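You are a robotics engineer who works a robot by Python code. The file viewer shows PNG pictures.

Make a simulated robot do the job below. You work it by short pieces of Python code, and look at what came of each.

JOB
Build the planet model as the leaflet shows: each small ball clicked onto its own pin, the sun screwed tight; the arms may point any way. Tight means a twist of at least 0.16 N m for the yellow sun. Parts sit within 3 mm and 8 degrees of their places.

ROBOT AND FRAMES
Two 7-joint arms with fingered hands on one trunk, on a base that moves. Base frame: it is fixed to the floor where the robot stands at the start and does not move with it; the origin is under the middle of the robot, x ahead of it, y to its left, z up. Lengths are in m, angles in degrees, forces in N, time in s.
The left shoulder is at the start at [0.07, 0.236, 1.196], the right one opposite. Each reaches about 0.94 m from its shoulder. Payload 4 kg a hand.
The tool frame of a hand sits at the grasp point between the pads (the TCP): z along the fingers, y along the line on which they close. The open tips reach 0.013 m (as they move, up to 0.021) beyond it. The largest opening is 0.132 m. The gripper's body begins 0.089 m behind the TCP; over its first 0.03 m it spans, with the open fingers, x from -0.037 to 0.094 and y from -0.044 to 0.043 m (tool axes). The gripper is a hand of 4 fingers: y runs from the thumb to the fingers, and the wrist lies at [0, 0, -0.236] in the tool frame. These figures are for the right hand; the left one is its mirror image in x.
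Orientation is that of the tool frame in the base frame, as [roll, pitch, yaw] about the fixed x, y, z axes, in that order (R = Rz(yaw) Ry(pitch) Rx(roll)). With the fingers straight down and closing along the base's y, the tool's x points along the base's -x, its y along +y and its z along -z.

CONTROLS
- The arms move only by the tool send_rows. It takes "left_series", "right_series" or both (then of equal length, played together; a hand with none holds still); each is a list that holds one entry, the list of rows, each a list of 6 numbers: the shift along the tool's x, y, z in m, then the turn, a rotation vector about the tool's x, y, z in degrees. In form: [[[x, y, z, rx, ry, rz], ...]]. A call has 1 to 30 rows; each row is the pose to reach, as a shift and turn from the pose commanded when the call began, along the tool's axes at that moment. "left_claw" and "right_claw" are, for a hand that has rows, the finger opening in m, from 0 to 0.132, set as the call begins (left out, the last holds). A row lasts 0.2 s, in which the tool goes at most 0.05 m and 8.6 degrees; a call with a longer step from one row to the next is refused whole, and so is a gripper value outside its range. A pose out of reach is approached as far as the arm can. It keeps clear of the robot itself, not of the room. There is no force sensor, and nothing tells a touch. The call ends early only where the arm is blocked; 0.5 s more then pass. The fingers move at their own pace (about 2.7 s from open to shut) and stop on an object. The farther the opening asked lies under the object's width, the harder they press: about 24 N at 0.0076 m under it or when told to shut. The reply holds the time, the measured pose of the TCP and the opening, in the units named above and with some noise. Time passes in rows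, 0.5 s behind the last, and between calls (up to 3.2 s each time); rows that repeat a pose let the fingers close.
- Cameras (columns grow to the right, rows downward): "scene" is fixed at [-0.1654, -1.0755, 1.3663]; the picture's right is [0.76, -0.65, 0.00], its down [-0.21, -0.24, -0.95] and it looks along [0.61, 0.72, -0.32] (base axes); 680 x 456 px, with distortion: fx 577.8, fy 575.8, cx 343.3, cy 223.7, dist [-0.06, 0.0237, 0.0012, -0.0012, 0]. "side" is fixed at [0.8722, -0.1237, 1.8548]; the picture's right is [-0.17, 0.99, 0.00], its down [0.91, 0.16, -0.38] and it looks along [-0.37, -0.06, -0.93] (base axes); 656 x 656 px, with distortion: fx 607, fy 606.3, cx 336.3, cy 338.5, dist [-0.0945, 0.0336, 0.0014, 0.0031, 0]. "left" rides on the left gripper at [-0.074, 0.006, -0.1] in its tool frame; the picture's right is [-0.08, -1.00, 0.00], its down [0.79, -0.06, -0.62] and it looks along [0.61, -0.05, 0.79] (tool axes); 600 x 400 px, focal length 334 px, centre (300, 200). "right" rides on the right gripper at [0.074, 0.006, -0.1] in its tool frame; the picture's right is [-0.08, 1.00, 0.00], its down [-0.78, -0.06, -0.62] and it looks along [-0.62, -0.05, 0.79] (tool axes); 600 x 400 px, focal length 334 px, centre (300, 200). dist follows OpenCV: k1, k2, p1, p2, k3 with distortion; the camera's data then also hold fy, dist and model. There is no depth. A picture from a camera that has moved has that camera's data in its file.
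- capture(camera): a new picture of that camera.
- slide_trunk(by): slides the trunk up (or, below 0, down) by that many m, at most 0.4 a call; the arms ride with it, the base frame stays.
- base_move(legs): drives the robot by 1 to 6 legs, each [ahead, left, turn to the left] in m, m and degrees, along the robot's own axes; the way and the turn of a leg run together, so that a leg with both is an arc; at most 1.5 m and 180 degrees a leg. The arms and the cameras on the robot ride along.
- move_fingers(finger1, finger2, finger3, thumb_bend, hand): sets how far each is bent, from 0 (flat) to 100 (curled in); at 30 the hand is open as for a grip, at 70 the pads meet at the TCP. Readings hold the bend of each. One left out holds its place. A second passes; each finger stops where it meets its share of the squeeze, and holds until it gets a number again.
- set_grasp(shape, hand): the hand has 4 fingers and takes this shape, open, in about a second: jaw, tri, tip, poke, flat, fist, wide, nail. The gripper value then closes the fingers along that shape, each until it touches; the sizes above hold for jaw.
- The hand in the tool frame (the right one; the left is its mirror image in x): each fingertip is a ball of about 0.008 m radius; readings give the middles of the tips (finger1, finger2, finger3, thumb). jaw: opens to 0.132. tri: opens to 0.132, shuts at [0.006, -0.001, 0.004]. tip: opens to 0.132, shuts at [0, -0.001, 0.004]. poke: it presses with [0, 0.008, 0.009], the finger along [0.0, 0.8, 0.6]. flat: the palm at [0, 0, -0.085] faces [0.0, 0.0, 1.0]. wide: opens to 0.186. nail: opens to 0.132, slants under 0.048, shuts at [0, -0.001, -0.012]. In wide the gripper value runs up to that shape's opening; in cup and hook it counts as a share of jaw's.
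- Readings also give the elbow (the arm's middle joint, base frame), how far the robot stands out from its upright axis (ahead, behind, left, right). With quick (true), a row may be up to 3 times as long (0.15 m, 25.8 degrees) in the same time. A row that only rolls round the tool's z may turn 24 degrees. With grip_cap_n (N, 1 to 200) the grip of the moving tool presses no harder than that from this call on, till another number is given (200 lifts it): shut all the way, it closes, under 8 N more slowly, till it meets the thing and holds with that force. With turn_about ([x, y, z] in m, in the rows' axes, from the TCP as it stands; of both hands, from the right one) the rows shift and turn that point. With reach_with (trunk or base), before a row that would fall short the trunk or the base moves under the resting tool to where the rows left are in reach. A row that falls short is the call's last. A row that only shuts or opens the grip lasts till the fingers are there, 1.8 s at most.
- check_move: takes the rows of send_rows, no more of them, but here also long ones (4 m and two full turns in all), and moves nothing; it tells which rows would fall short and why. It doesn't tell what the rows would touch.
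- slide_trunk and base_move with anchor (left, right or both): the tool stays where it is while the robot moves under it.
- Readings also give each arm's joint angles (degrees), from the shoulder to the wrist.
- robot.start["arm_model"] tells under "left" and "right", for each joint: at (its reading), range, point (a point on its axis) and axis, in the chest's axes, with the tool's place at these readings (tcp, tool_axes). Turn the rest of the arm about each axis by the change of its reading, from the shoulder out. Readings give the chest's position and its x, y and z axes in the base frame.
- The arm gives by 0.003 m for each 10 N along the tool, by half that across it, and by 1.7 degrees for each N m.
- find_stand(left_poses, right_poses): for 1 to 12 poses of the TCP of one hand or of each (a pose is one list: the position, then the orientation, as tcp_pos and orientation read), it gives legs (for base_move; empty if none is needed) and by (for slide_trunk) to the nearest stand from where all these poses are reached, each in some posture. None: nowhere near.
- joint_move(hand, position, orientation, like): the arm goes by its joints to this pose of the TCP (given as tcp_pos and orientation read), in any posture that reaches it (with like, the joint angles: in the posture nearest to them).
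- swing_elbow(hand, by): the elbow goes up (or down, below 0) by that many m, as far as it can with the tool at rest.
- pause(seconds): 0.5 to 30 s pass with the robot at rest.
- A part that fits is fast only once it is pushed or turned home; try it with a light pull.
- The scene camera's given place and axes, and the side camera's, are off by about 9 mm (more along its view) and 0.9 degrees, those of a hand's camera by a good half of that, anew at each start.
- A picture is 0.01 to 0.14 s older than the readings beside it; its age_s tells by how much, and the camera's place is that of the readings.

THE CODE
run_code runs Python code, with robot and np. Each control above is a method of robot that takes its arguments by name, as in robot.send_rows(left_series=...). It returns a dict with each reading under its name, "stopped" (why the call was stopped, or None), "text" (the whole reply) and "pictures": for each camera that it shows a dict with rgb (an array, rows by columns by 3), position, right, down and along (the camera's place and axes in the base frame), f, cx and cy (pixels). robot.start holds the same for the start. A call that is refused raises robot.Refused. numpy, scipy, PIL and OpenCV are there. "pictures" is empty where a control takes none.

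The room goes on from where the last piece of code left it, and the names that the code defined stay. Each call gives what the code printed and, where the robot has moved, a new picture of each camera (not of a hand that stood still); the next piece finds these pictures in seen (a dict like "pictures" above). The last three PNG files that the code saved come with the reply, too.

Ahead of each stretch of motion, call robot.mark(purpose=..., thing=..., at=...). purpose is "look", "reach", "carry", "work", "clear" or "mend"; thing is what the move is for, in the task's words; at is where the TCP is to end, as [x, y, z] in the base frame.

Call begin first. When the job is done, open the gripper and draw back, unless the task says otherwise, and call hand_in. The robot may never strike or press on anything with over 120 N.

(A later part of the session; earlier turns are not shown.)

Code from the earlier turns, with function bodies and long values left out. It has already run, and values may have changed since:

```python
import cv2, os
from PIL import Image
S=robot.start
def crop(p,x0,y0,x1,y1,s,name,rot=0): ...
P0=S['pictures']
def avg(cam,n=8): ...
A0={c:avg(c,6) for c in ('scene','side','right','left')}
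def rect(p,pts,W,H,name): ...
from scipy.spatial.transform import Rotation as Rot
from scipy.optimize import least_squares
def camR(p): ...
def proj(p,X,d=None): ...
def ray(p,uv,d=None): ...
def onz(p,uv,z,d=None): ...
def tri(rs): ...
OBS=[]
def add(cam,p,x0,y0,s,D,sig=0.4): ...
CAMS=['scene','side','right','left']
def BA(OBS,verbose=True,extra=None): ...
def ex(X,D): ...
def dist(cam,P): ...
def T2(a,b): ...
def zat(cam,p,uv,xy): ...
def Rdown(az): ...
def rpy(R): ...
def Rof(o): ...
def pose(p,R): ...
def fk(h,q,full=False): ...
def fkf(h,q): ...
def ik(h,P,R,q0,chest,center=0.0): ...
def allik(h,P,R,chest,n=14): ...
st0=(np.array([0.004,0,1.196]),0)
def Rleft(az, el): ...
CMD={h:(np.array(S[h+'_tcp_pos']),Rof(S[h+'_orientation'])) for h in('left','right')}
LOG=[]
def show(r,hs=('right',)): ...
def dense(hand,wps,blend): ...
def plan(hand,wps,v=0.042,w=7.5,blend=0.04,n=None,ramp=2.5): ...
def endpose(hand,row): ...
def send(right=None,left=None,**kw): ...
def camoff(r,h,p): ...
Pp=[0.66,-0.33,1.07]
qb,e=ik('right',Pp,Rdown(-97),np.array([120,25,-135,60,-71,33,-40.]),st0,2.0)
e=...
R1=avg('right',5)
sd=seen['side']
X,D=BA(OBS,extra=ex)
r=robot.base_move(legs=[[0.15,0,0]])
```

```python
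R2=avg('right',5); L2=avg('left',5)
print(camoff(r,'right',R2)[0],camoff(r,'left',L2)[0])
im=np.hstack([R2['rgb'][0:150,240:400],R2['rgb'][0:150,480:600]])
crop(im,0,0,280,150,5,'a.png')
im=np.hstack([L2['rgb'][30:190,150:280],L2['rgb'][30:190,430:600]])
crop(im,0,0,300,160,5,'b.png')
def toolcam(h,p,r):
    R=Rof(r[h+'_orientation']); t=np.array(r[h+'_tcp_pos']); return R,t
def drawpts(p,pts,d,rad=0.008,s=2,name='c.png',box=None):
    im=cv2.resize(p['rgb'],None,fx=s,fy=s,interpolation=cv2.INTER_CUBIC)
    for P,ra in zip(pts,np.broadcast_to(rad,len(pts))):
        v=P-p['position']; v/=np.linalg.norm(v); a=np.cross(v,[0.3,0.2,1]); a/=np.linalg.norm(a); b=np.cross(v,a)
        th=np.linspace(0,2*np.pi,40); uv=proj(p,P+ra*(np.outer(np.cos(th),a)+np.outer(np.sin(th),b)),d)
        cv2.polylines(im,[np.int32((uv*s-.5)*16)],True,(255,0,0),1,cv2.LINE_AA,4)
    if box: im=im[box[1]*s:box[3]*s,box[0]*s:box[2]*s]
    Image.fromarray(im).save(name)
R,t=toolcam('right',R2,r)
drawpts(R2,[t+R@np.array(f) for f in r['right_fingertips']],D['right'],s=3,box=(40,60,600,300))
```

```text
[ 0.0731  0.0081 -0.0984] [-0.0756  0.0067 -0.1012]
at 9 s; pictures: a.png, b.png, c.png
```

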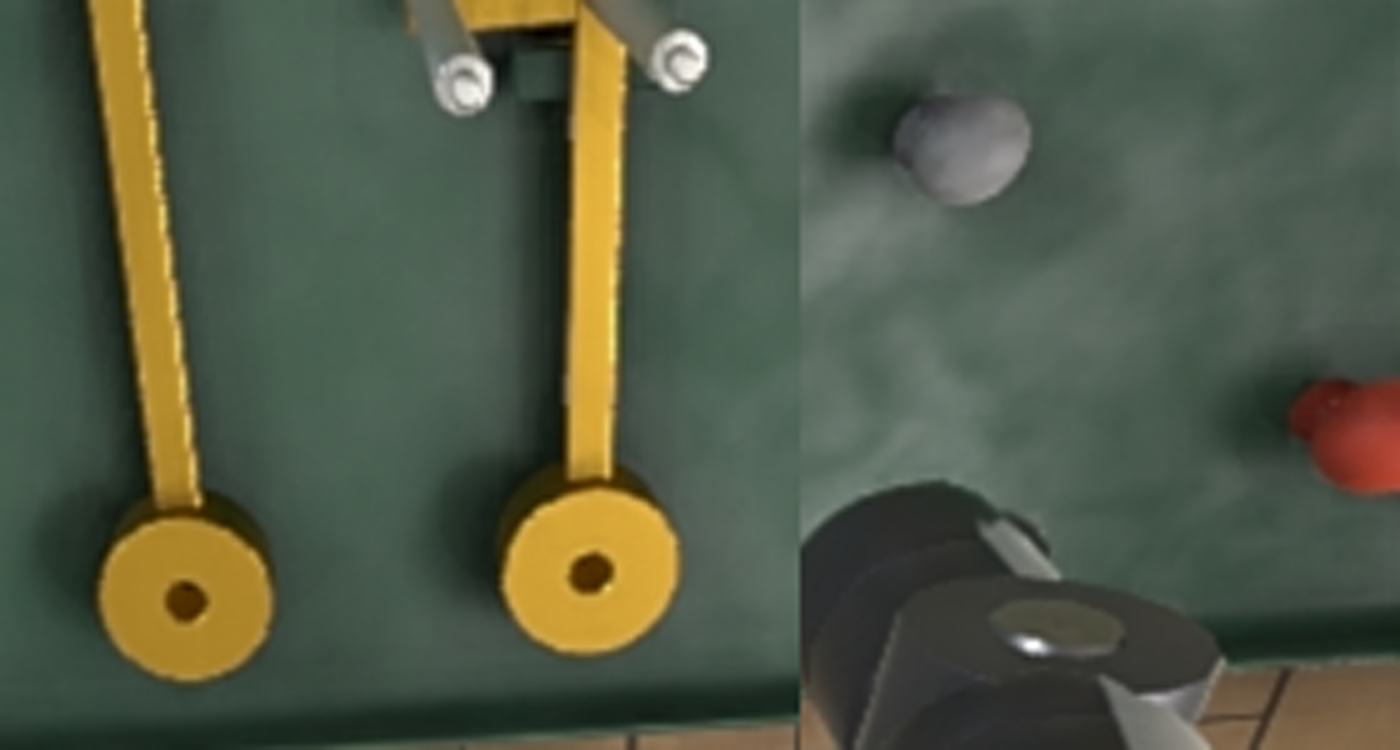

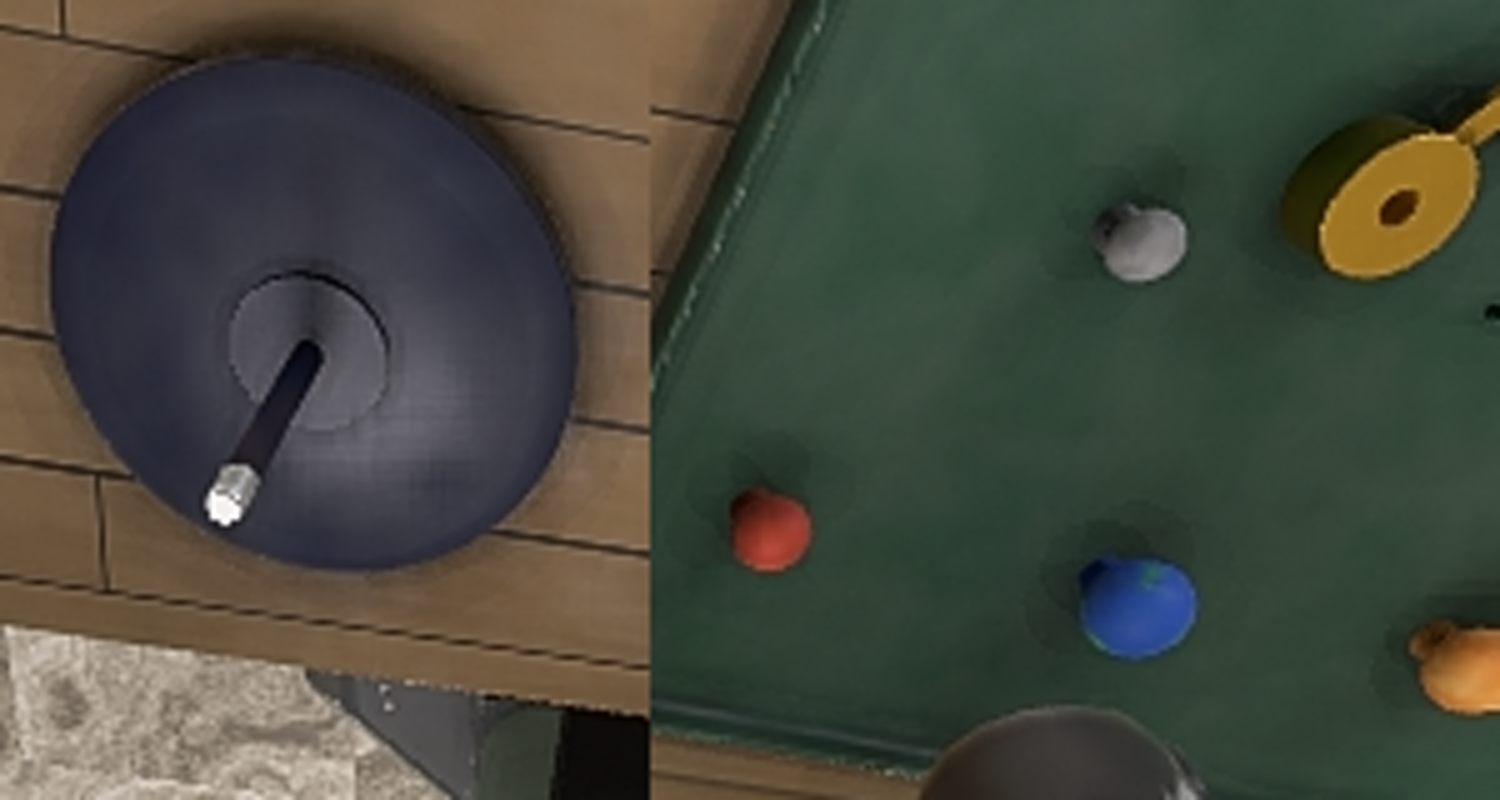

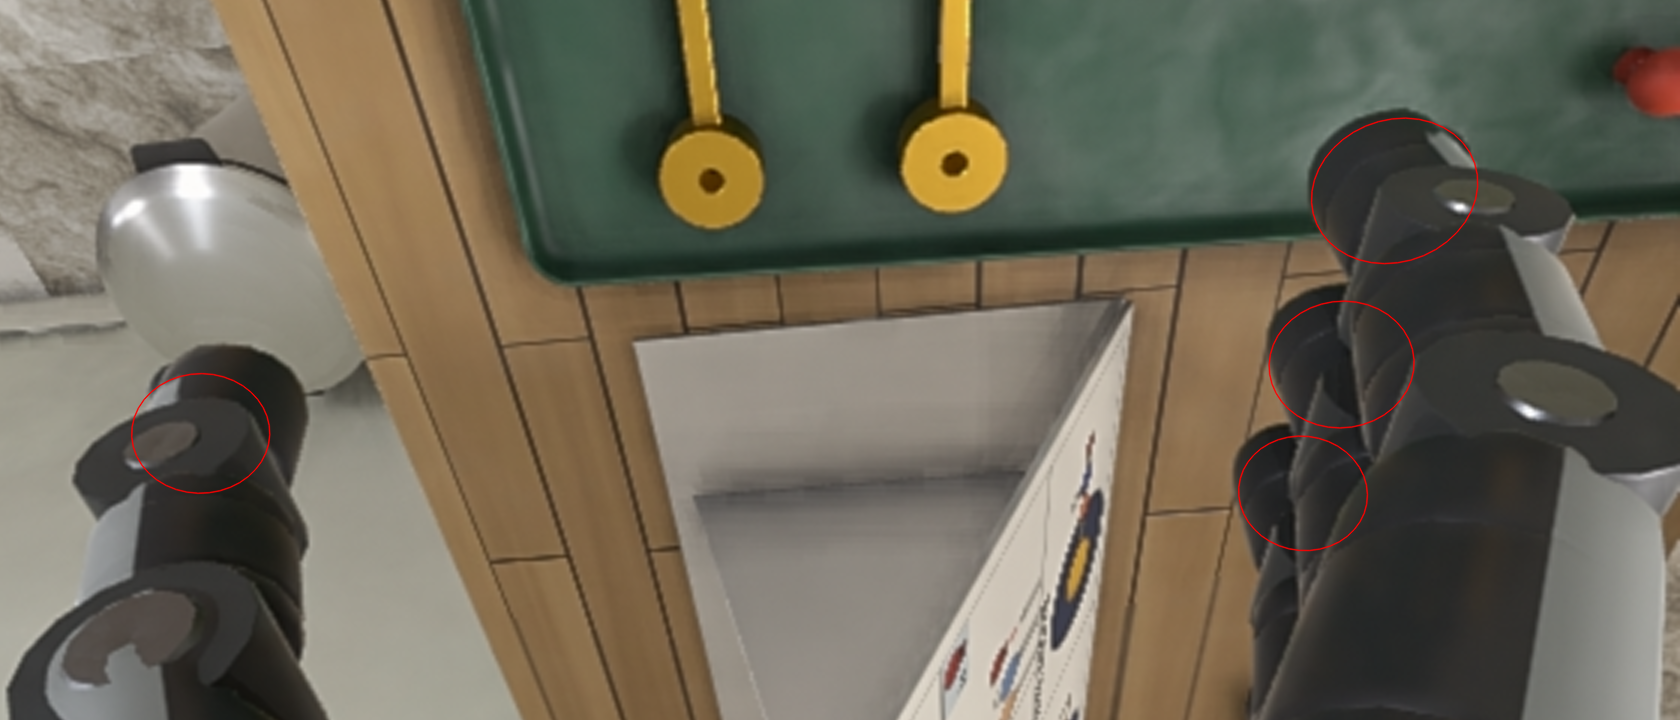

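```python
print(R2['position']-R1['position'],L2['position']-A0['left']['position'])
print(Rot.from_matrix(camR(R2)@camR(R1).T).as_rotvec(degrees=True),Rot.from_matrix(camR(L2)@camR(A0['left']).T).as_rotvec(degrees=True))
add('right',R2,240,0,5,dict(h4=(186,600),h3=(591,572),pm=(465,89),p3=(684,63)))
add('right',R2,480-160,0,5,dict(grey=(968,150)),0.8)
add('left',L2,150,30,5,dict(ptop=(224,506),pbot=(309,351)))
add('left',L2,430-130,30,5,dict(grey=(1145,244),red=(772,533),blue=(1139,608),h1=(1399,207)))
X,D=BA(OBS,extra=ex)
```

```text
[ 0.1518  0.0014 -0.002 ] [ 0.1547 -0.0012 -0.0007]
[ 0.0328  0.1298 -0.03  ] [ 0.1287  0.2296 -0.0272]
scene [ 7.869  -0.9216  1.3477] [ 0.3071 -0.6956  0.5567]
side [ 2.7968 -0.8139 10.1459] [ 0.3427  0.2364 -0.441 ]
right [ 0.3316 -0.1603 -3.4158] [ 0.5366  0.0965 -0.6834]
left [-3.3354 -0.2663  1.8745] [ 0.2366 -0.2382 -0.1859]
blue [ 0.5344 -0.357   0.8629] sd [0.512  0.5877 2.678 ] [('side', [-0.2, -0.0]), ('scene', [-0.1, -0.0]), ('right', [0.0, -0.1]), ('left', [4.4, -0.5]), ('left', [-0.4, 0.0])]
grey [ 0.6304 -0.3128  0.8572] sd [0.5899 0.4665 2.6401] [('side', [0.1, -0.0]), ('scene', [0.2, -0.1]), ('right', [-0.1, 0.2]), ('right', [0.0, 0.1]), ('right', [-0.1, -0.4]), ('left', [-0.2, 0.1])]
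h1 [ 0.6447 -0.3674  0.8603] sd [0.6513 0.5128 2.6651] [('side', [0.0, 0.2]), ('scene', [0.1, -0.4]), ('right', [0.1, 0.2]), ('right', [0.3, -0.0]), ('left', [0.1, 0.0])]
h2 [ 0.7094 -0.4828  0.8604] sd [0.8676 0.8728 2.6834] [('side', [0.1, 0.1]), ('right', [-0.1, -0.1])]
h3 [ 0.7667 -0.2636  0.8604] sd [0.7732 0.6255 2.6874] [('side', [0.1, -0.2]), ('scene', [-0.2, -0.1]), ('right', [0.1, 0.1]), ('right', [-0.4, -0.3])]
h4 [ 0.8458 -0.2727  0.8605] sd [0.8704 0.6762 2.6951] [('side', [0.2, -0.2]), ('scene', [0.2, -0.0]), ('right', [-0.1, -0.2]), ('right', [0.1, 0.1]), ('right', [-0.3, -0.1])]
moon [ 0.6696 -0.5374  0.8545] sd [0.9464 1.0135 2.7272] [('side', [-0.1, 0.0]), ('scene', [-0.1, 0.0])]
orange [ 0.5218 -0.4662  0.8606] sd [0.6247 0.7041 2.6929] [('side', [-0.1, 0.1]), ('scene', [0.1, -0.1]), ('right', [0.1, -0.2])]
p1 [ 0.681  -0.395   0.8952] sd [0.8026 0.7231 2.6985] [('side', [-0.1, -0.1]), ('scene', [0.1, 0.3]), ('right', [0.2, 0.1])]
p2 [ 0.7772 -0.4973  0.913 ] sd [0.9689 0.8943 2.6869] [('side', [-0.1, 0.0]), ('scene', [-0.0, -0.0]), ('right', [0.1, -0.1])]
p3 [ 0.7558 -0.3608  0.9315] sd [0.727  0.6252 2.6065] [('side', [-0.0, 0.0]), ('scene', [-0.0, 0.2]), ('right', [-0.0, 0.2]), ('right', [0.0, 0.1]), ('right', [0.0, -0.0])]
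p4 [ 0.8314 -0.4016  0.9493] sd [1.025  0.8153 2.6906] [('side', [0.0, 0.0]), ('scene', [-0.1, 0.0]), ('right', [-0.0, 0.1])]
pbot [0.5715 0.0807 0.8579] sd [0.9659 1.1609 3.0707] [('side', [0.0, 0.1]), ('scene', [-0.1, -0.2]), ('right', [-0.4, -0.6]), ('left', [0.1, 0.3])]
pm [ 0.7835 -0.3639  0.9353] sd [0.7546 0.6551 2.6268] [('side', [-0.1, -0.2]), ('scene', [-0.1, 0.4]), ('right', [-0.0, 0.1]), ('right', [-0.0, 0.4]), ('right', [-0.0, -0.2])]
ptop [0.5714 0.0805 0.9447] sd [0.9529 1.1477 2.8563] [('side', [0.1, 0.2]), ('scene', [-0.3, 0.0]), ('right', [-0.0, 0.2]), ('left', [0.1, -0.1])]
red [ 0.547  -0.2482  0.859 ] sd [0.6122 0.535  2.718 ] [('side', [-0.1, -0.2]), ('scene', [0.2, 0.1]), ('left', [0.9, -0.9]), ('right', [0.2, 0.1]), ('left', [-0.6, -0.0])]
sun [ 0.6158 -0.5225  0.8889] sd [0.7551 0.8173 2.6591] [('side', [0.1, 0.1]), ('scene', [0.0, -0.1]), ('right', [-0.1, -0.1])]
at 9 s; pictures: none, as the robot has not moved
```

```python
from scipy.sparse import lil_matrix
def comp(d,e): return d+e
def BA(OBS,verbose=True,extra=None,only=None):
    names=sorted({o[2] for o in OBS if sum(q[2]==o[2] for q in OBS)>1})
    ob=[o for o in OBS if o[2] in names]
    ims=[]
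    for o in ob:
        if o[0] in('left','right') and not any(o[1] is p for p in ims): ims.append(o[1])
    idx=[next((i for i,p in enumerate(ims) if o[1] is p),-1) for o in ob]
    X0=np.array([tri([ray(o[1],o[3]) for o in ob if o[2]==n]) for n in names])
    sp={'scene':[.005,.005,.009]+[.009]*3,'side':[.005,.005,.009]+[.009]*3,'right':[.003]*3+[.006]*3,'left':[.003]*3+[.006]*3}
    ni=len(ims); o0=24+6*ni; se=np.array([.0008]*3+[.0015]*3)
    groups={}
    for j,(o,i) in enumerate(zip(ob,idx)): groups.setdefault((o[0],i,id(o[1])),[]).append(j)
    G=[(k[0],k[1],ob[js[0]][1],[names.index(ob[j][2]) for j in js],np.array([ob[j][3] for j in js]),np.array([ob[j][4] for j in js])) for k,js in groups.items()]
    def unpack(x): return {c:x[6*i:6*i+6] for i,c in enumerate(CAMS)},x[24:o0].reshape(-1,6),x[o0:].reshape(-1,3)
    def f(x):
        D,E,XX=unpack(x)
        r=[((proj(p,XX[ni_],D[c]+(E[i] if i>=0 else 0))-uv)/sg[:,None]).ravel() for c,i,p,ni_,uv,sg in G]
        r+=[D[c]/np.array(sp[c]) for c in CAMS]+[(E/se).ravel()]
        if extra: r.append(np.array(extra(dict(zip(names,XX)),D)))
        return np.concatenate(r)
    s=least_squares(f,np.concatenate([np.zeros(o0),X0.ravel()]),x_scale=0.001,loss='soft_l1',f_scale=2,max_nfev=30)
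    D,E,XX=unpack(s.x); X=dict(zip(names,XX))
    for p,e in zip(ims,E): p['e']=e
    C=np.linalg.inv(s.jac.T@s.jac); sd=np.sqrt(np.diag(C))
    if verbose:
        for i,c in enumerate(CAMS): print(c,np.round(D[c][:3]*1000,1),np.round(np.degrees(D[c][3:]),2),'sd',np.round(sd[6*i:6*i+3]*1000,1),np.round(np.degrees(sd[6*i+3:6*i+6]),2))
        print('pose noise mm',np.round(E[:,:3]*1000,1).tolist())
        for i,n in enumerate(names):
            if only is None or n in only:
                print(n,X[n],'sd',np.round(sd[o0+3*i:o0+3+3*i]*1000,1),'res',[round(float(np.linalg.norm(proj(o[1],X[n],D[o[0]]+o[1].get('e',0))[0]-o[3])),1) for o in ob if o[2]==n])
    return X,D
OBS[:]=[o for o in OBS if not(o[1] is A0['left'] and o[2]=='blue')]
X,D=BA(OBS,extra=ex)
RL=Rleft(-90,50); PL=np.array([0.567,0.19,0.976])
lrows=plan('left',[(PL,RL)]); print(len(lrows))
rrows=plan('right',[(np.r_[X['h4'][:2],0.925],Rdown(-95))],n=len(lrows))
print(robot.check_move(left_series=[lrows],right_series=[rrows])['text'])
```

```text
scene [ 2.8 -1.3 -0.4] [ 0.29 -0.41  0.79] sd [3.4 3.6 4.8] [0.16 0.17 0.18]
side [ 0.6 -0.2  8.8] [ 0.36  0.36 -0.14] sd [3.4 3.5 3.7] [0.2  0.18 0.17]
right [ 0.5 -0.8 -4.7] [ 0.62 -0.12 -0.33] sd [1.5 1.8 2.1] [0.14 0.16 0.17]
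left [-2.6 -1.8  1.3] [ 0.17 -0.3   0.06] sd [2.3 2.2 2.2] [0.25 0.25 0.18]
pose noise mm [[0.0, 0.0, -0.1], [0.1, -0.2, -0.1], [0.3, 0.4, 0.1], [-0.3, -0.5, -0.3], [-0.2, 0.1, 0.2]]
blue [ 0.5338 -0.3574  0.8629] sd [1.  1.1 2.9] res [0.2, 0.1, 0.1, 0.2]
grey [ 0.63   -0.3136  0.8568] sd [1.1 1.  2.9] res [0.2, 0.1, 0.1, 0.1, 0.2, 0.0]
h1 [ 0.644  -0.3685  0.8598] sd [1.1 1.1 2.9] res [0.2, 0.2, 0.1, 0.2, 0.2]
h2 [ 0.7082 -0.4846  0.8598] sd [1.5 1.5 2.9] res [0.2, 0.2]
h3 [ 0.7671 -0.2653  0.8598] sd [1.4 1.2 2.9] res [0.2, 0.2, 0.0, 0.2]
h4 [ 0.8462 -0.275   0.8599] sd [1.7 1.4 2.9] res [0.1, 0.3, 0.2, 0.1, 0.1]
moon [ 0.6681 -0.539   0.8539] sd [1.5 1.7 3. ] res [0.1, 0.1]
orange [ 0.5205 -0.4667  0.8604] sd [1.1 1.3 2.9] res [0.1, 0.1, 0.1]
p1 [ 0.6804 -0.3964  0.8949] sd [1.3 1.3 2.8] res [0.2, 0.3, 0.3]
p2 [ 0.7761 -0.4996  0.9123] sd [1.7 1.6 2.8] res [0.1, 0.0, 0.1]
p3 [ 0.7555 -0.3626  0.9311] sd [1.4 1.3 2.7] res [0.1, 0.2, 0.1, 0.1, 0.1]
p4 [ 0.831  -0.404   0.9487] sd [1.7 1.5 2.8] res [0.1, 0.1, 0.0]
pbot [0.5735 0.0803 0.8584] sd [1.5 1.8 3.3] res [0.0, 0.2, 0.5, 0.2]
pm [ 0.7833 -0.3659  0.9349] sd [1.5 1.3 2.7] res [0.1, 0.4, 0.1, 0.2, 0.1]
ptop [0.5734 0.0801 0.9451] sd [1.5 1.8 3. ] res [0.2, 0.3, 0.4, 0.1]
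red [ 0.5471 -0.2485  0.8593] sd [1.  1.  2.9] res [0.3, 0.2, 0.2, 0.0, 0.2]
sun [ 0.6142 -0.5237  0.8884] sd [1.3 1.5 2.8] res [0.1, 0.1, 0.1]
16
every row is in reach
left fingertips at the last pose, as now bent (base frame): [[0.491, 0.206, 0.959], [0.491, 0.189, 0.974], [0.491, 0.171, 0.988], [0.641, 0.189, 0.975]]
right fingertips at the last pose, as now bent (base frame): [[0.769, -0.292, 0.92], [0.771, -0.269, 0.92], [0.773, -0.247, 0.92], [0.919, -0.282, 0.922]]
at 9 s; pictures: scene, side
```

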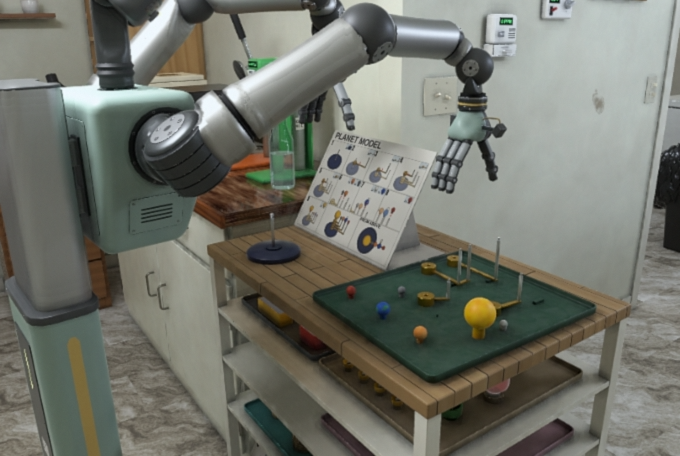

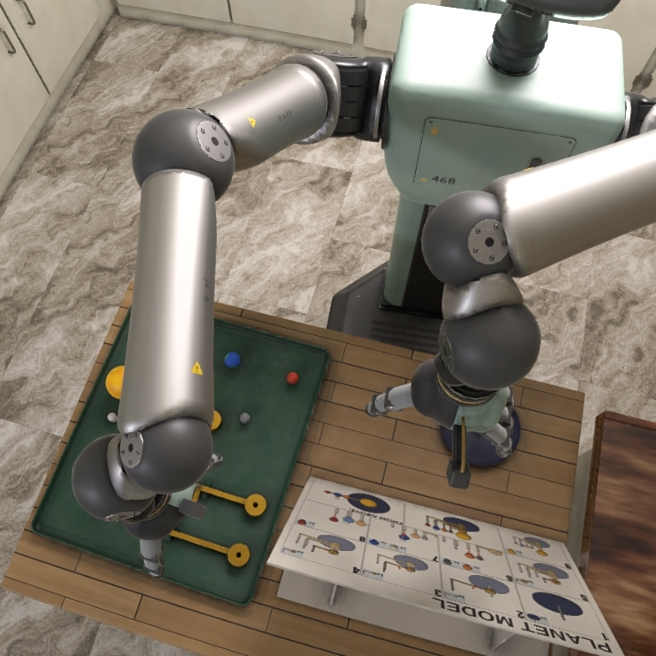

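```python
crop(R2,200,90,420,230,6,'a.png')
dR=D['right']+R2['e']
for uv in [(240,153),(280,152),(340,148)]: print(uv,onz(R2,uv,0.85,dR))
for uv in [(240,145),(280,143),(340,140)]: print(uv,onz(R2,uv,0.842,dR))
print('leaflet corner',T2((435.5,152),(267,564)), 'stand corner',onz(R2,(252,174),0.84,dR),onz(R2,(417,160),0.84,dR))
```

```text
(240, 153) [ 0.8968 -0.2416  0.85  ]
(280, 152) [ 0.8536 -0.2343  0.85  ]
(340, 148) [ 0.7889 -0.2264  0.85  ]
(240, 145) [ 0.8962 -0.2472  0.842 ]
(280, 143) [ 0.8524 -0.2409  0.842 ]
(340, 140) [ 0.7875 -0.2317  0.842 ]
leaflet corner [ 0.8548 -0.2013  1.1011] stand corner [ 0.8946 -0.2068  0.84  ] [ 0.7045 -0.1884  0.84  ]
at 9 s; pictures: a.png
```

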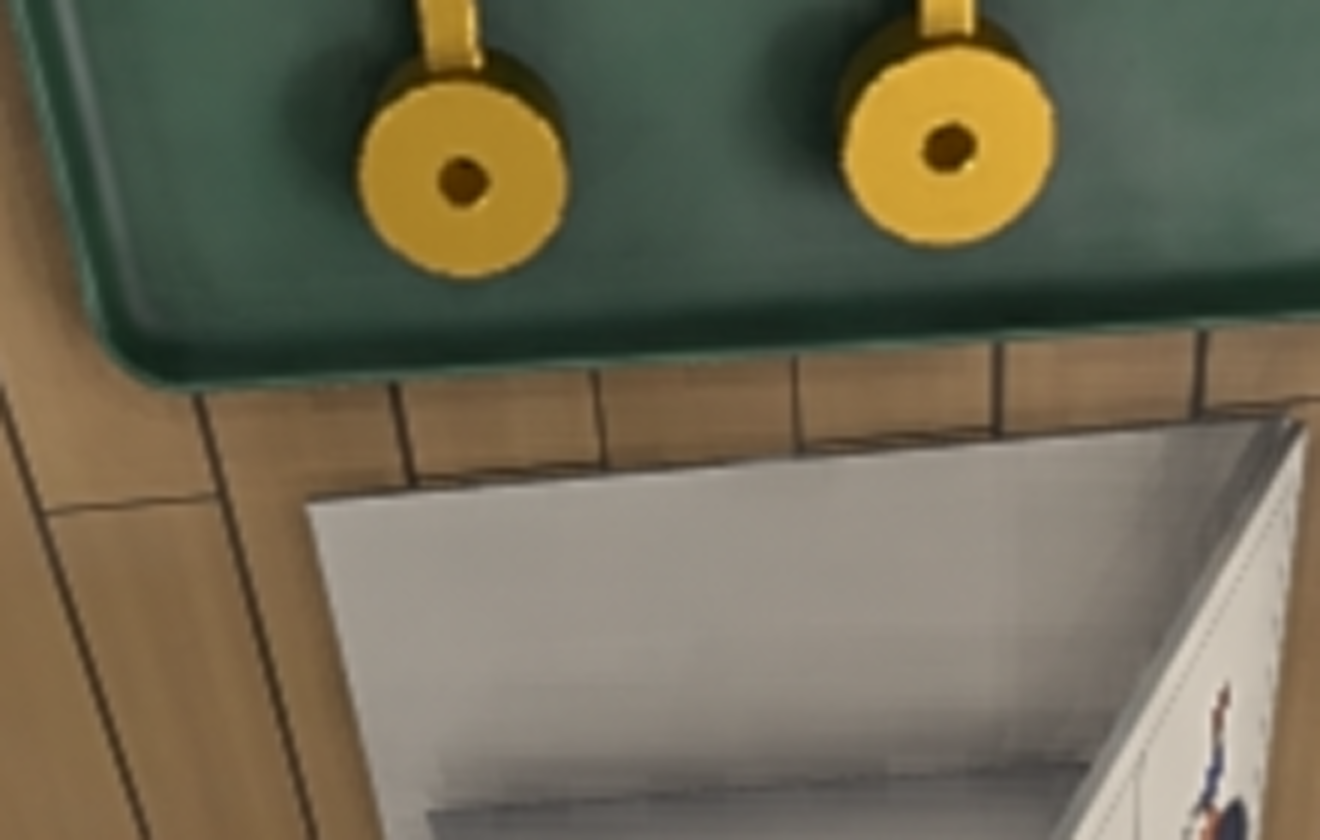

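```python
Pr=np.r_[X['h4'][:2],0.91]
rrows=plan('right',[(np.r_[X['h4'][:2]+[-.003,-.005],1.0],Rdown(-101)),(Pr,Rdown(-101))],n=len(lrows))
robot.mark(purpose='reach',thing='longest arm',at=Pr.tolist())
r=send(rrows,lrows,right_claw=0.056)
```

```text
t 13.3 stopped None
right [ 0.8437 -0.2753  0.9099] [-179.9, 0.0, -100.8] err mm [-2.5 -0.3 -0.1] deg [-0.02 -0.1   0.2 ] w 0.0563 bend [53.0, 53.0, 53.0, 53.0]
   q [107.5, 17.6, -133.4, 52.4, -68.5, 35.8, -43.8] tips [[0.023, 0.0347, 0.0051], [0.0002, 0.0347, 0.0055], [-0.022, 0.0349, 0.0053], [0.0007, -0.0386, 0.0045]]
left [0.5628 0.193  0.9786] [-179.9, -40.0, -89.9] err mm [-4.2  3.   2.6] deg [ 0.   -0.08  0.16] w 0.1318 bend [30.0, 30.0, 30.0, 30.0]
   q [112.4, 77.6, -108.9, 128.2, -55.0, 28.9, -29.3] tips [[-0.0237, 0.0738, 0.0053], [0.0002, 0.0743, 0.0055], [0.0232, 0.0743, 0.005], [0.0001, -0.077, 0.0038]]
   chest [0.156, 0.0007, 1.1948] [0.1516, -0.0019, -0.0]
at 13 s; pictures: scene, right, left, side
```

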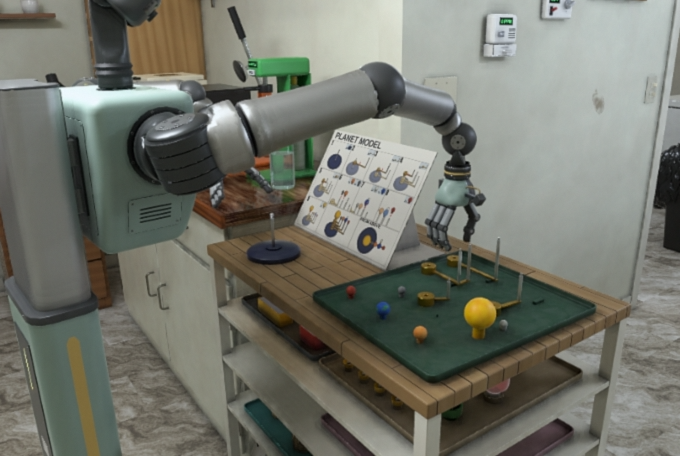

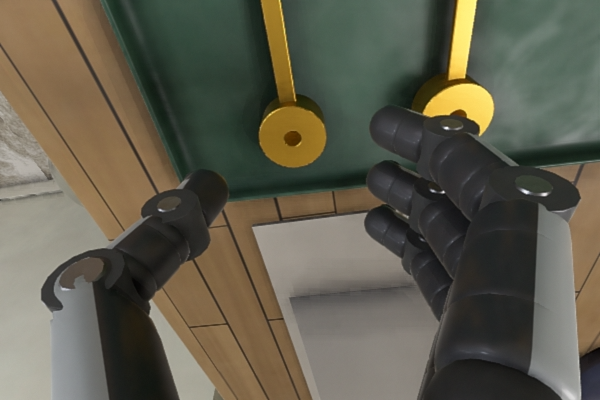

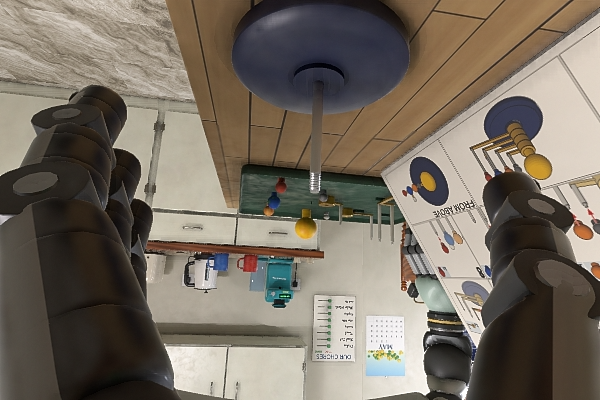

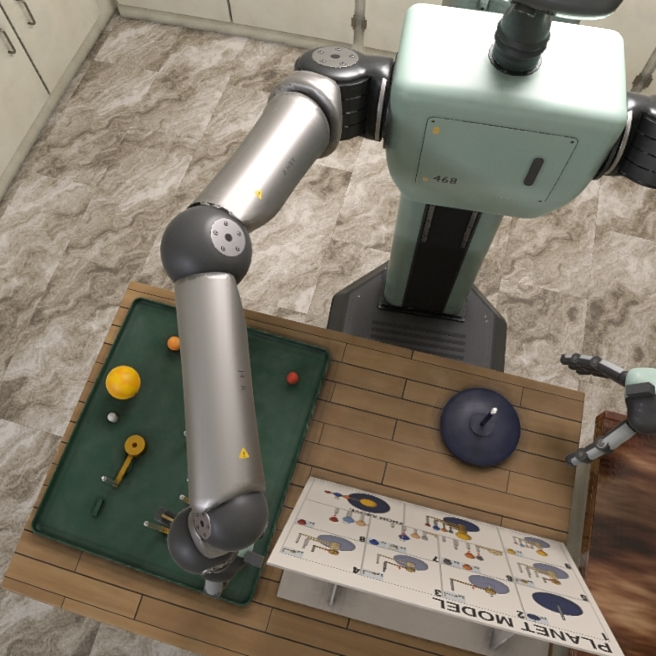

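```python
R3=avg('right',5); L3=avg('left',5)
crop(R3,230,60,510,260,5,'a.png')
crop(L3,225,0,425,260,5,'b.png')
crop(L3,380,60,600,300,5,'c.png',2)
print(camoff(r,'right',R3)[0],camoff(r,'left',L3)[0])
```

```text
[ 0.0738  0.0062 -0.1002] [-0.0752  0.0039 -0.0993]
at 13 s; pictures: a.png, b.png, c.png
```

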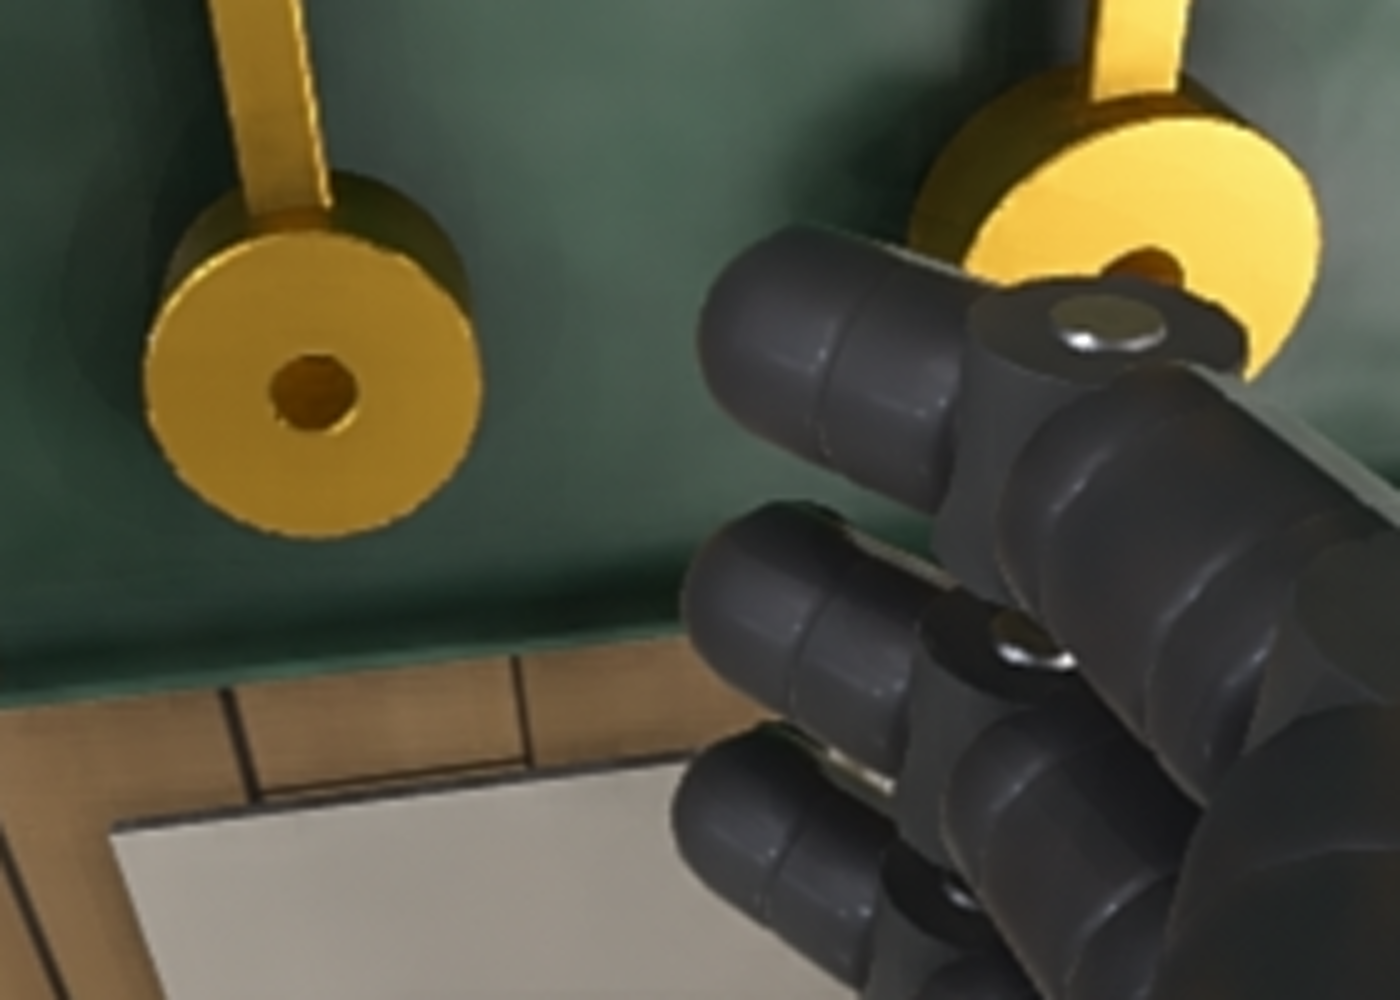

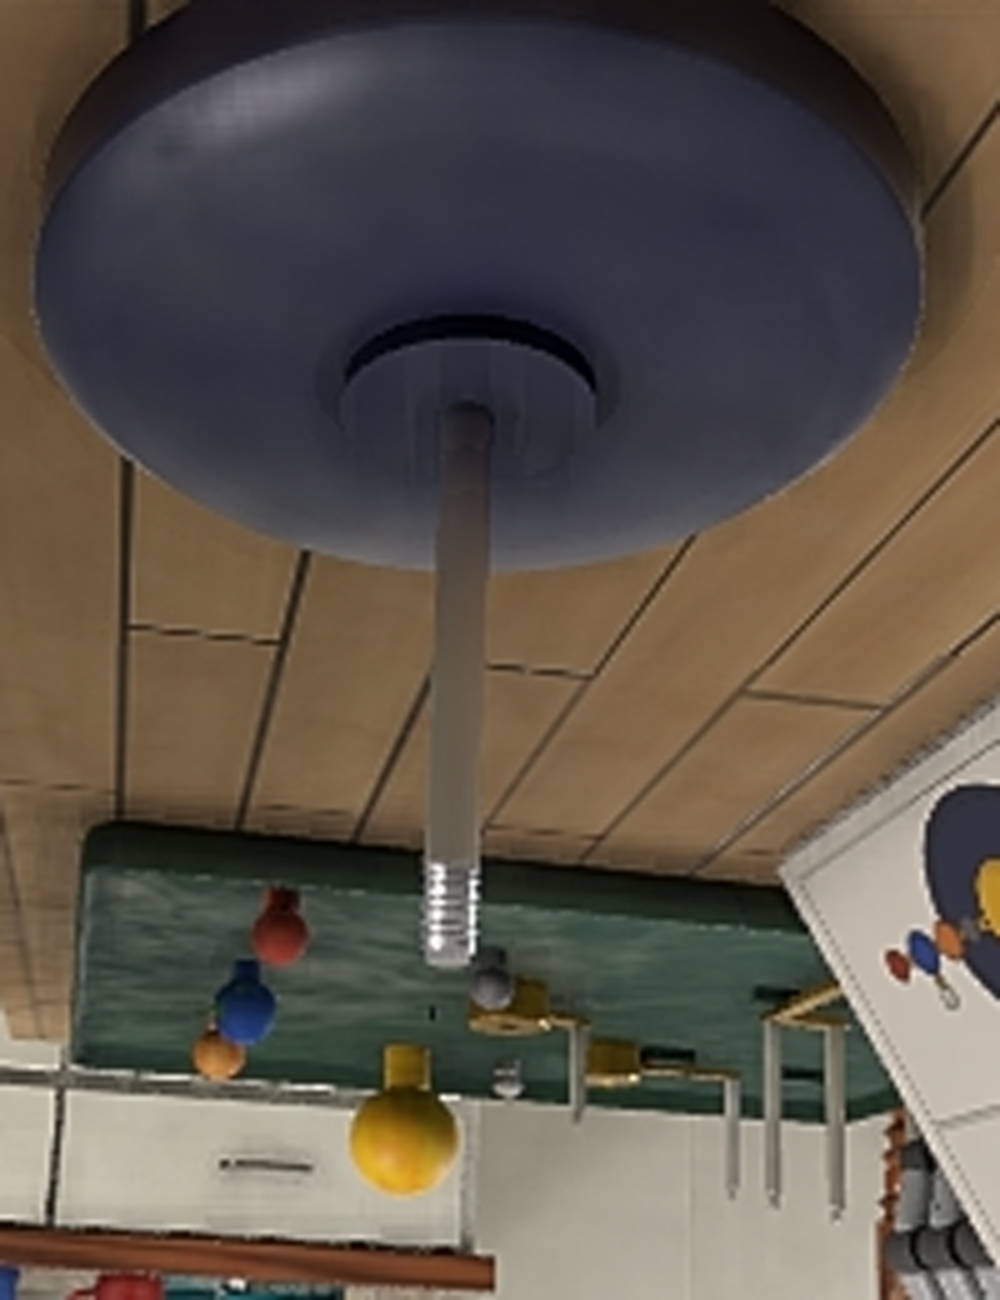

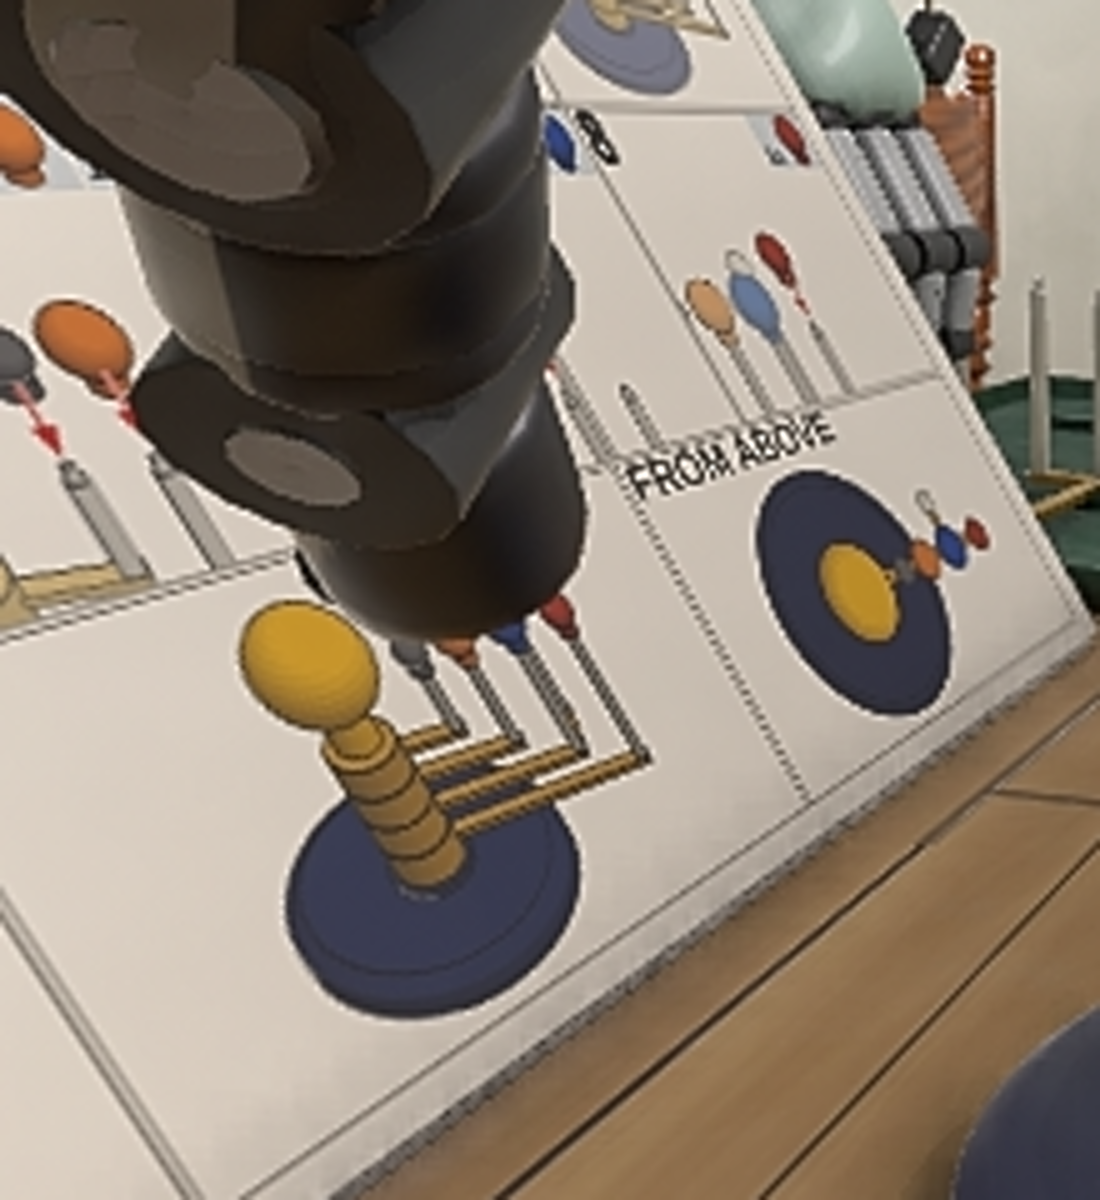

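```python
from scipy.ndimage import map_coordinates, gaussian_filter
def nominal(h):
    sg=1 if h=='right' else -1
    R=np.array([[-0.0775,-0.7848*sg,-0.6148*sg],[0.997*sg,-0.061,-0.0478],[0,-0.6167,0.7872]])
    return dict(position=np.array([0.074*sg,0.006,-0.1]),right=R[:,0],down=R[:,1],along=R[:,2],f=333.9,cx=300.,cy=200.)
NOM={h:nominal(h) for h in('left','right')}
def edges(img,uv,nrm,w,sig=0.6):
    im=gaussian_filter(img.astype(float),(sig,sig,0)); t=np.arange(-w,w+.01,.25)
    pts=uv[:,None,:]+t[None,:,None]*nrm[:,None,:]
    v=np.stack([map_coordinates(im[...,c],[pts[...,1]-.5,pts[...,0]-.5],order=3,mode='nearest') for c in range(3)],-1)
    g=np.linalg.norm(v[:,2:]-v[:,:-2],axis=-1); tt=t[1:-1]
    k=np.clip(g.argmax(1),1,len(tt)-2); i=np.arange(len(k)); a,b,c=g[i,k-1],g[i,k],g[i,k+1]
    off=tt[k]+.25*np.clip(.5*(a-c)/(a-2*b+c-1e-9),-1,1)
    return uv+off[:,None]*nrm,b
def normals(uv):
    t=np.gradient(uv,axis=0); t/=np.linalg.norm(t,axis=1)[:,None]; return np.stack([t[:,1],-t[:,0]],1)
def efit(img,fn,x0,ws=(4,2,1.5),prior=None,minG=1.0):
    # fn(x) -> list of image polylines
    x=np.array(x0,float)
    for w in ws:
        L=fn(x); uv=np.vstack(L); n=np.vstack([normals(l) for l in L]); e,g=edges(img,uv,n,w); ok=(g>minG)
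        def f(y):
            r=((np.vstack(fn(y))-e)*n).sum(1)[ok]
            return np.r_[r,(y-x0)/prior*.3] if prior is not None else r
        s=least_squares(f,x,x_scale=0.001,loss='cauchy',f_scale=0.4); x=s.x
    return x,e[ok],float(np.median(np.abs(s.fun[:ok.sum()])))
def sph(p,d,P,ra,a0=0,a1=360,n=48):
    c,_=ray(p,(300,200),d); v=P-c; L=np.linalg.norm(v); v/=L; R=camR(p)
    a=R[:,0]-v*(v@R[:,0]); a/=np.linalg.norm(a); b=np.cross(v,a); th=np.radians(np.linspace(a0,a1,n))
    return proj(p,P-v*ra*ra/L+ra*np.sqrt(1-(ra/L)**2)*(np.outer(np.cos(th),a)+np.outer(np.sin(th),b)),d)
def circ(p,d,P,ra,a0=0,a1=360,n=48,R=np.eye(3)):
    th=np.radians(np.linspace(a0,a1,n)); return proj(p,P+ra*(np.outer(np.cos(th),R[:,0])+np.outer(np.sin(th),R[:,1])),d)
def over(p,lines,box,s,name,pts=None,rot=0):
    im=np.ascontiguousarray(cv2.resize(p['rgb'][box[1]:box[3],box[0]:box[2]],None,fx=s,fy=s,interpolation=cv2.INTER_CUBIC))
    for uv in lines: cv2.polylines(im,[np.int32(((uv-box[:2])*s-.5)*16)],False,(255,0,0),1,cv2.LINE_AA,4)
    if pts is not None:
        for q in np.atleast_2d(pts): cv2.circle(im,tuple(int(a) for a in ((q-box[:2])*s-.5)*16),24,(0,255,255),-1,cv2.LINE_AA,4)
    im=np.ascontiguousarray(np.rot90(im,rot))
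    if name: Image.fromarray(im).save(name)
    return im
TIPOBS=[]
N=NOM['right']; L=[];E=[]
for P,uv0,arc in [([0.0228,0.035,0.0053],(392,127),(110,250)),([0,0.035,0.0053],(386,181),(110,245)),([-0.0228,0.035,0.0053],(382,223),(120,250)),([0,-0.038,0.0043],(207,191),(-110,40))]:
    P=np.array(P); c,v=ray(N,uv0); dd=np.linalg.norm(P-c); a=np.cross(v,[0,1,0]); a/=np.linalg.norm(a); b=np.cross(v,a)
    fn=lambda x:[sph(N,None,c+v*dd+x[0]*a+x[1]*b,x[2],*arc)]
    x,e,res=efit(R3['rgb'],fn,[0,0,0.008]); Q=c+v*dd+x[0]*a+x[1]*b
    print(P,'uv',proj(N,Q),'nominal',proj(N,P),'with D',proj(N,P,D['right']),'r',x[2],res); L+=fn(x);E.append(e)
    TIPOBS.append(('right',P,proj(N,Q)[0]))
over(R3,L,(170,90,430,260),5,'a.png',np.vstack(E))
```

```text
[0.0228 0.035  0.0053] uv [[391.1709 127.3262]] nominal [[397.172  121.6174]] with D [[392.8418 131.435 ]] r 0.007237967647041027 0.09903905986942513
[0.     0.035  0.0053] uv [[384.6678 180.3907]] nominal [[391.092  177.3138]] with D [[387.39   184.3963]] r 0.006932966519843519 0.2639983604470581
[-0.0228  0.035   0.0053] uv [[381.9084 223.6481]] nominal [[386.2208 221.9372]] with D [[382.9735 227.3003]] r 0.007291115225676142 0.12011570059434004
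[ 0.     -0.038   0.0043] uv [[203.828  193.2728]] nominal [[201.8376 190.8381]] with D [[204.8671 196.3362]] r 0.009251162486795111 0.15926027170398305
at 13 s; pictures: a.png
```

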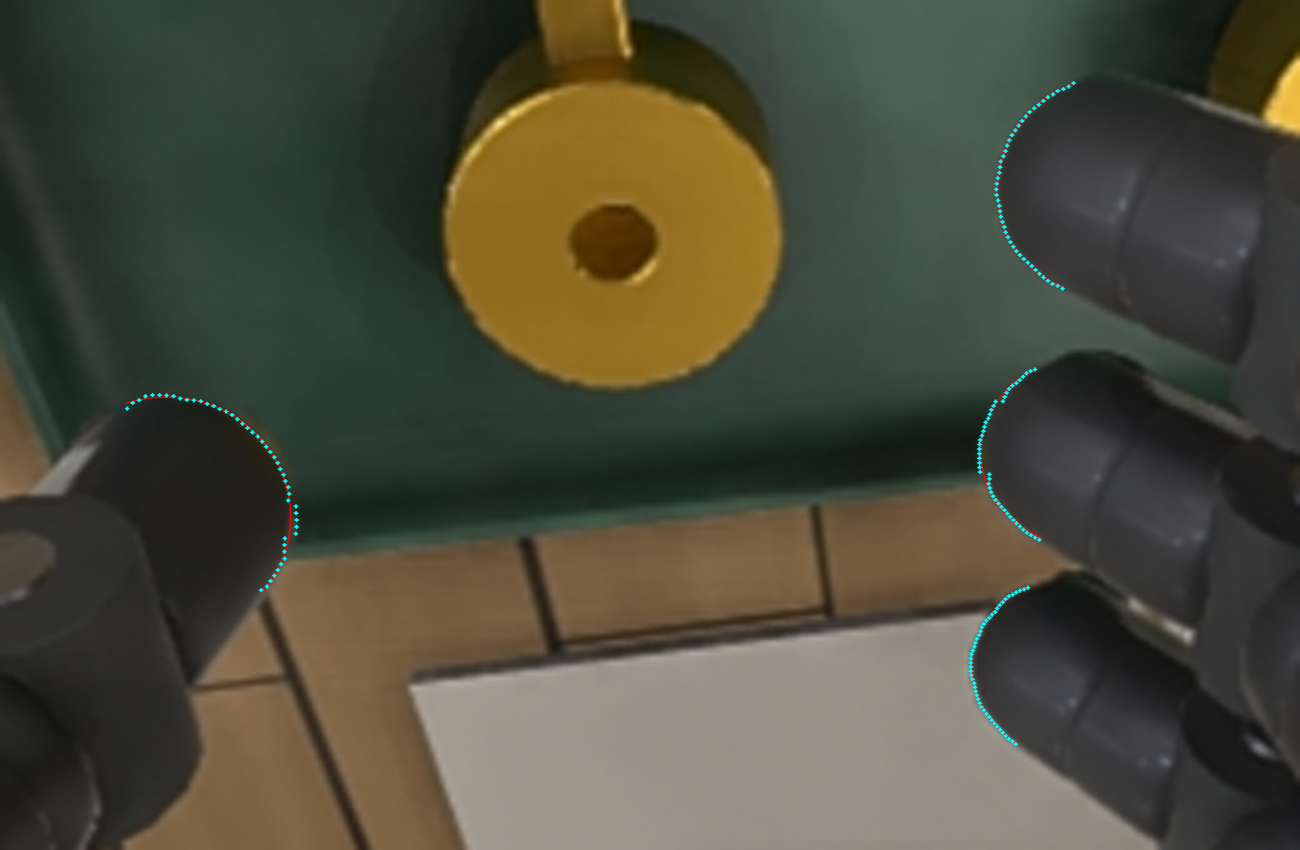

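```python
dR=D['right']
fn=lambda x:[circ(R3,dR,np.r_[x[:2],X['h4'][2]],x[2]),circ(R3,dR,np.r_[x[:2],X['h4'][2]],x[3])]
x0=np.r_[onz(R3,(292.8,138.6),X['h4'][2],dR)[:2],0.0172,0.0044]
x,e,res=efit(R3['rgb'],fn,x0,ws=(2,1.5)); print(x,res,proj(R3,np.r_[x[:2],X['h4'][2]],dR))
OBS.append(('right',R3,'h4',proj(R3,np.r_[x[:2],X['h4'][2]],dR)[0],0.3))
add('left',L3,225,0,5,dict(ptop=(449,960),pbot=(467,415),red=(280,936),blue=(246,1011),orange=(218,1055),sun=(404,1139),grey=(491,989),moon=(508,1083),p1=(577,1126),p2=(733,1200),p3=(775,1208),pm=(837,1221)))
TIPOBS=[('right',np.array([0.0228,0.035,0.0053]),np.array([391.8,127.3])),('right',np.array([0,0.035,0.0053]),np.array([386.,180.4])),('right',np.array([-0.0228,0.035,0.0053]),np.array([382.4,223.6])),('right',np.array([0,-0.038,0.0043]),np.array([203.8,193.3]))]
def ex(X,D):
    return [(X['h1'][2]-X[k][2])/.0004 for k in('h2','h3','h4')]+list((X['ptop'][:2]-X['pbot'][:2])/.0004)+[a for h,P,uv in TIPOBS for a in (proj(NOM[h],P,D[h])[0]-uv)/1.3]
X,D=BA(OBS,extra=ex)
print([np.round(proj(NOM[h],P,D[h])[0]-uv,1) for h,P,uv in TIPOBS])
def intool(h,p,P):   # world point (as seen by picture p with its fitted pose) -> tool frame
    d=D[h]+p.get('e',0); R=camR(p); c=p['position']+R@d[:3]; R=R@Rot.from_rotvec(d[3:]).as_matrix()
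    q=R.T@(P-c); Rn=camR(NOM[h]); cn=NOM[h]['position']+Rn@D[h][:3]; Rn=Rn@Rot.from_rotvec(D[h][3:]).as_matrix()
    return cn+Rn@q
print('hub top in tool',intool('right',R3,X['h4']))
```

```text
[ 0.8475 -0.2754  0.0171  0.0043] 0.17635809251627482 [[292.6105 138.6142]]
scene [ 1.1 -3.   3.3] [ 0.31 -0.3   0.74] sd [2.9 3.1 3. ] [0.14 0.13 0.14]
side [ 1.7 -0.4  9.3] [0.31 0.3  0.02] sd [3.2 3.3 2.2] [0.19 0.18 0.12]
right [ 1.   0.6 -5.3] [ 0.62 -0.21 -0.28] sd [0.4 0.4 0.9] [0.12 0.12 0.13]
left [-5.6 -0.5  2.3] [0.55 0.04 0.29] sd [1.2 1.5 1.3] [0.14 0.14 0.11]
pose noise mm [[0.5, 0.2, -0.1], [-0.0, -0.2, -0.1], [-0.3, 0.3, -0.0], [-0.7, -0.8, -0.6], [-0.2, 0.4, 0.3], [0.5, -0.2, -0.0], [-0.0, -0.3, -0.1]]
blue [ 0.535  -0.3569  0.8649] sd [0.7 0.7 1. ] res [0.2, 0.1, 0.1, 0.2, 0.3]
grey [ 0.6308 -0.3134  0.8591] sd [0.6 0.6 1. ] res [0.2, 0.1, 0.1, 0.0, 0.3, 0.1, 0.3]
h1 [ 0.6447 -0.3682  0.8623] sd [0.6 0.7 1. ] res [0.2, 0.3, 0.2, 0.2, 0.2]
h2 [ 0.7085 -0.4841  0.8623] sd [0.9 0.9 1.1] res [0.2, 0.2]
h3 [ 0.7676 -0.2655  0.8623] sd [0.7 0.7 1.1] res [0.2, 0.2, 0.0, 0.2]
h4 [ 0.8465 -0.2753  0.8624] sd [0.7 0.8 1.1] res [0.2, 0.3, 0.2, 0.0, 0.2, 0.0]
moon [ 0.6684 -0.5383  0.8566] sd [0.9 1.  1.2] res [0.1, 0.1, 0.1]
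orange [ 0.5211 -0.466   0.8631] sd [0.8 0.8 1.1] res [0.1, 0.2, 0.1, 0.3]
p1 [ 0.6805 -0.3962  0.8978] sd [0.8 0.8 1.1] res [0.5, 0.1, 0.3, 0.5]
p2 [ 0.776  -0.4991  0.9151] sd [0.9 0.9 1.1] res [0.1, 0.1, 0.1, 0.2]
p3 [ 0.7559 -0.3624  0.9333] sd [0.6 0.7 1. ] res [0.1, 0.2, 0.1, 0.1, 0.1, 0.1]
p4 [ 0.8309 -0.4039  0.9511] sd [0.9 0.8 1.1] res [0.1, 0.1, 0.0]
pbot [0.5753 0.0795 0.86  ] sd [0.8 1.  1.2] res [0.1, 0.1, 0.7, 0.3, 0.1]
pm [ 0.7835 -0.3658  0.9371] sd [0.6 0.7 1. ] res [0.1, 0.5, 0.1, 0.2, 0.2, 0.3]
ptop [0.5754 0.0794 0.9471] sd [0.8 1.  1.2] res [0.2, 0.2, 0.6, 0.2, 0.2]
red [ 0.5483 -0.2481  0.8609] sd [0.6 0.7 1. ] res [0.1, 0.3, 0.2, 0.1, 0.2, 0.3]
sun [ 0.6146 -0.523   0.8909] sd [0.8 0.8 1.1] res [0.1, 0.1, 0.1, 0.0]
[array([-0.4,  0.3]), array([0.2, 0.4]), array([-0.4,  0.3]), array([ 0.7, -0.4])]
hub top in tool [-0.0004 -0.0032  0.0477]
at 13 s; pictures: none, as the robot has not moved
```

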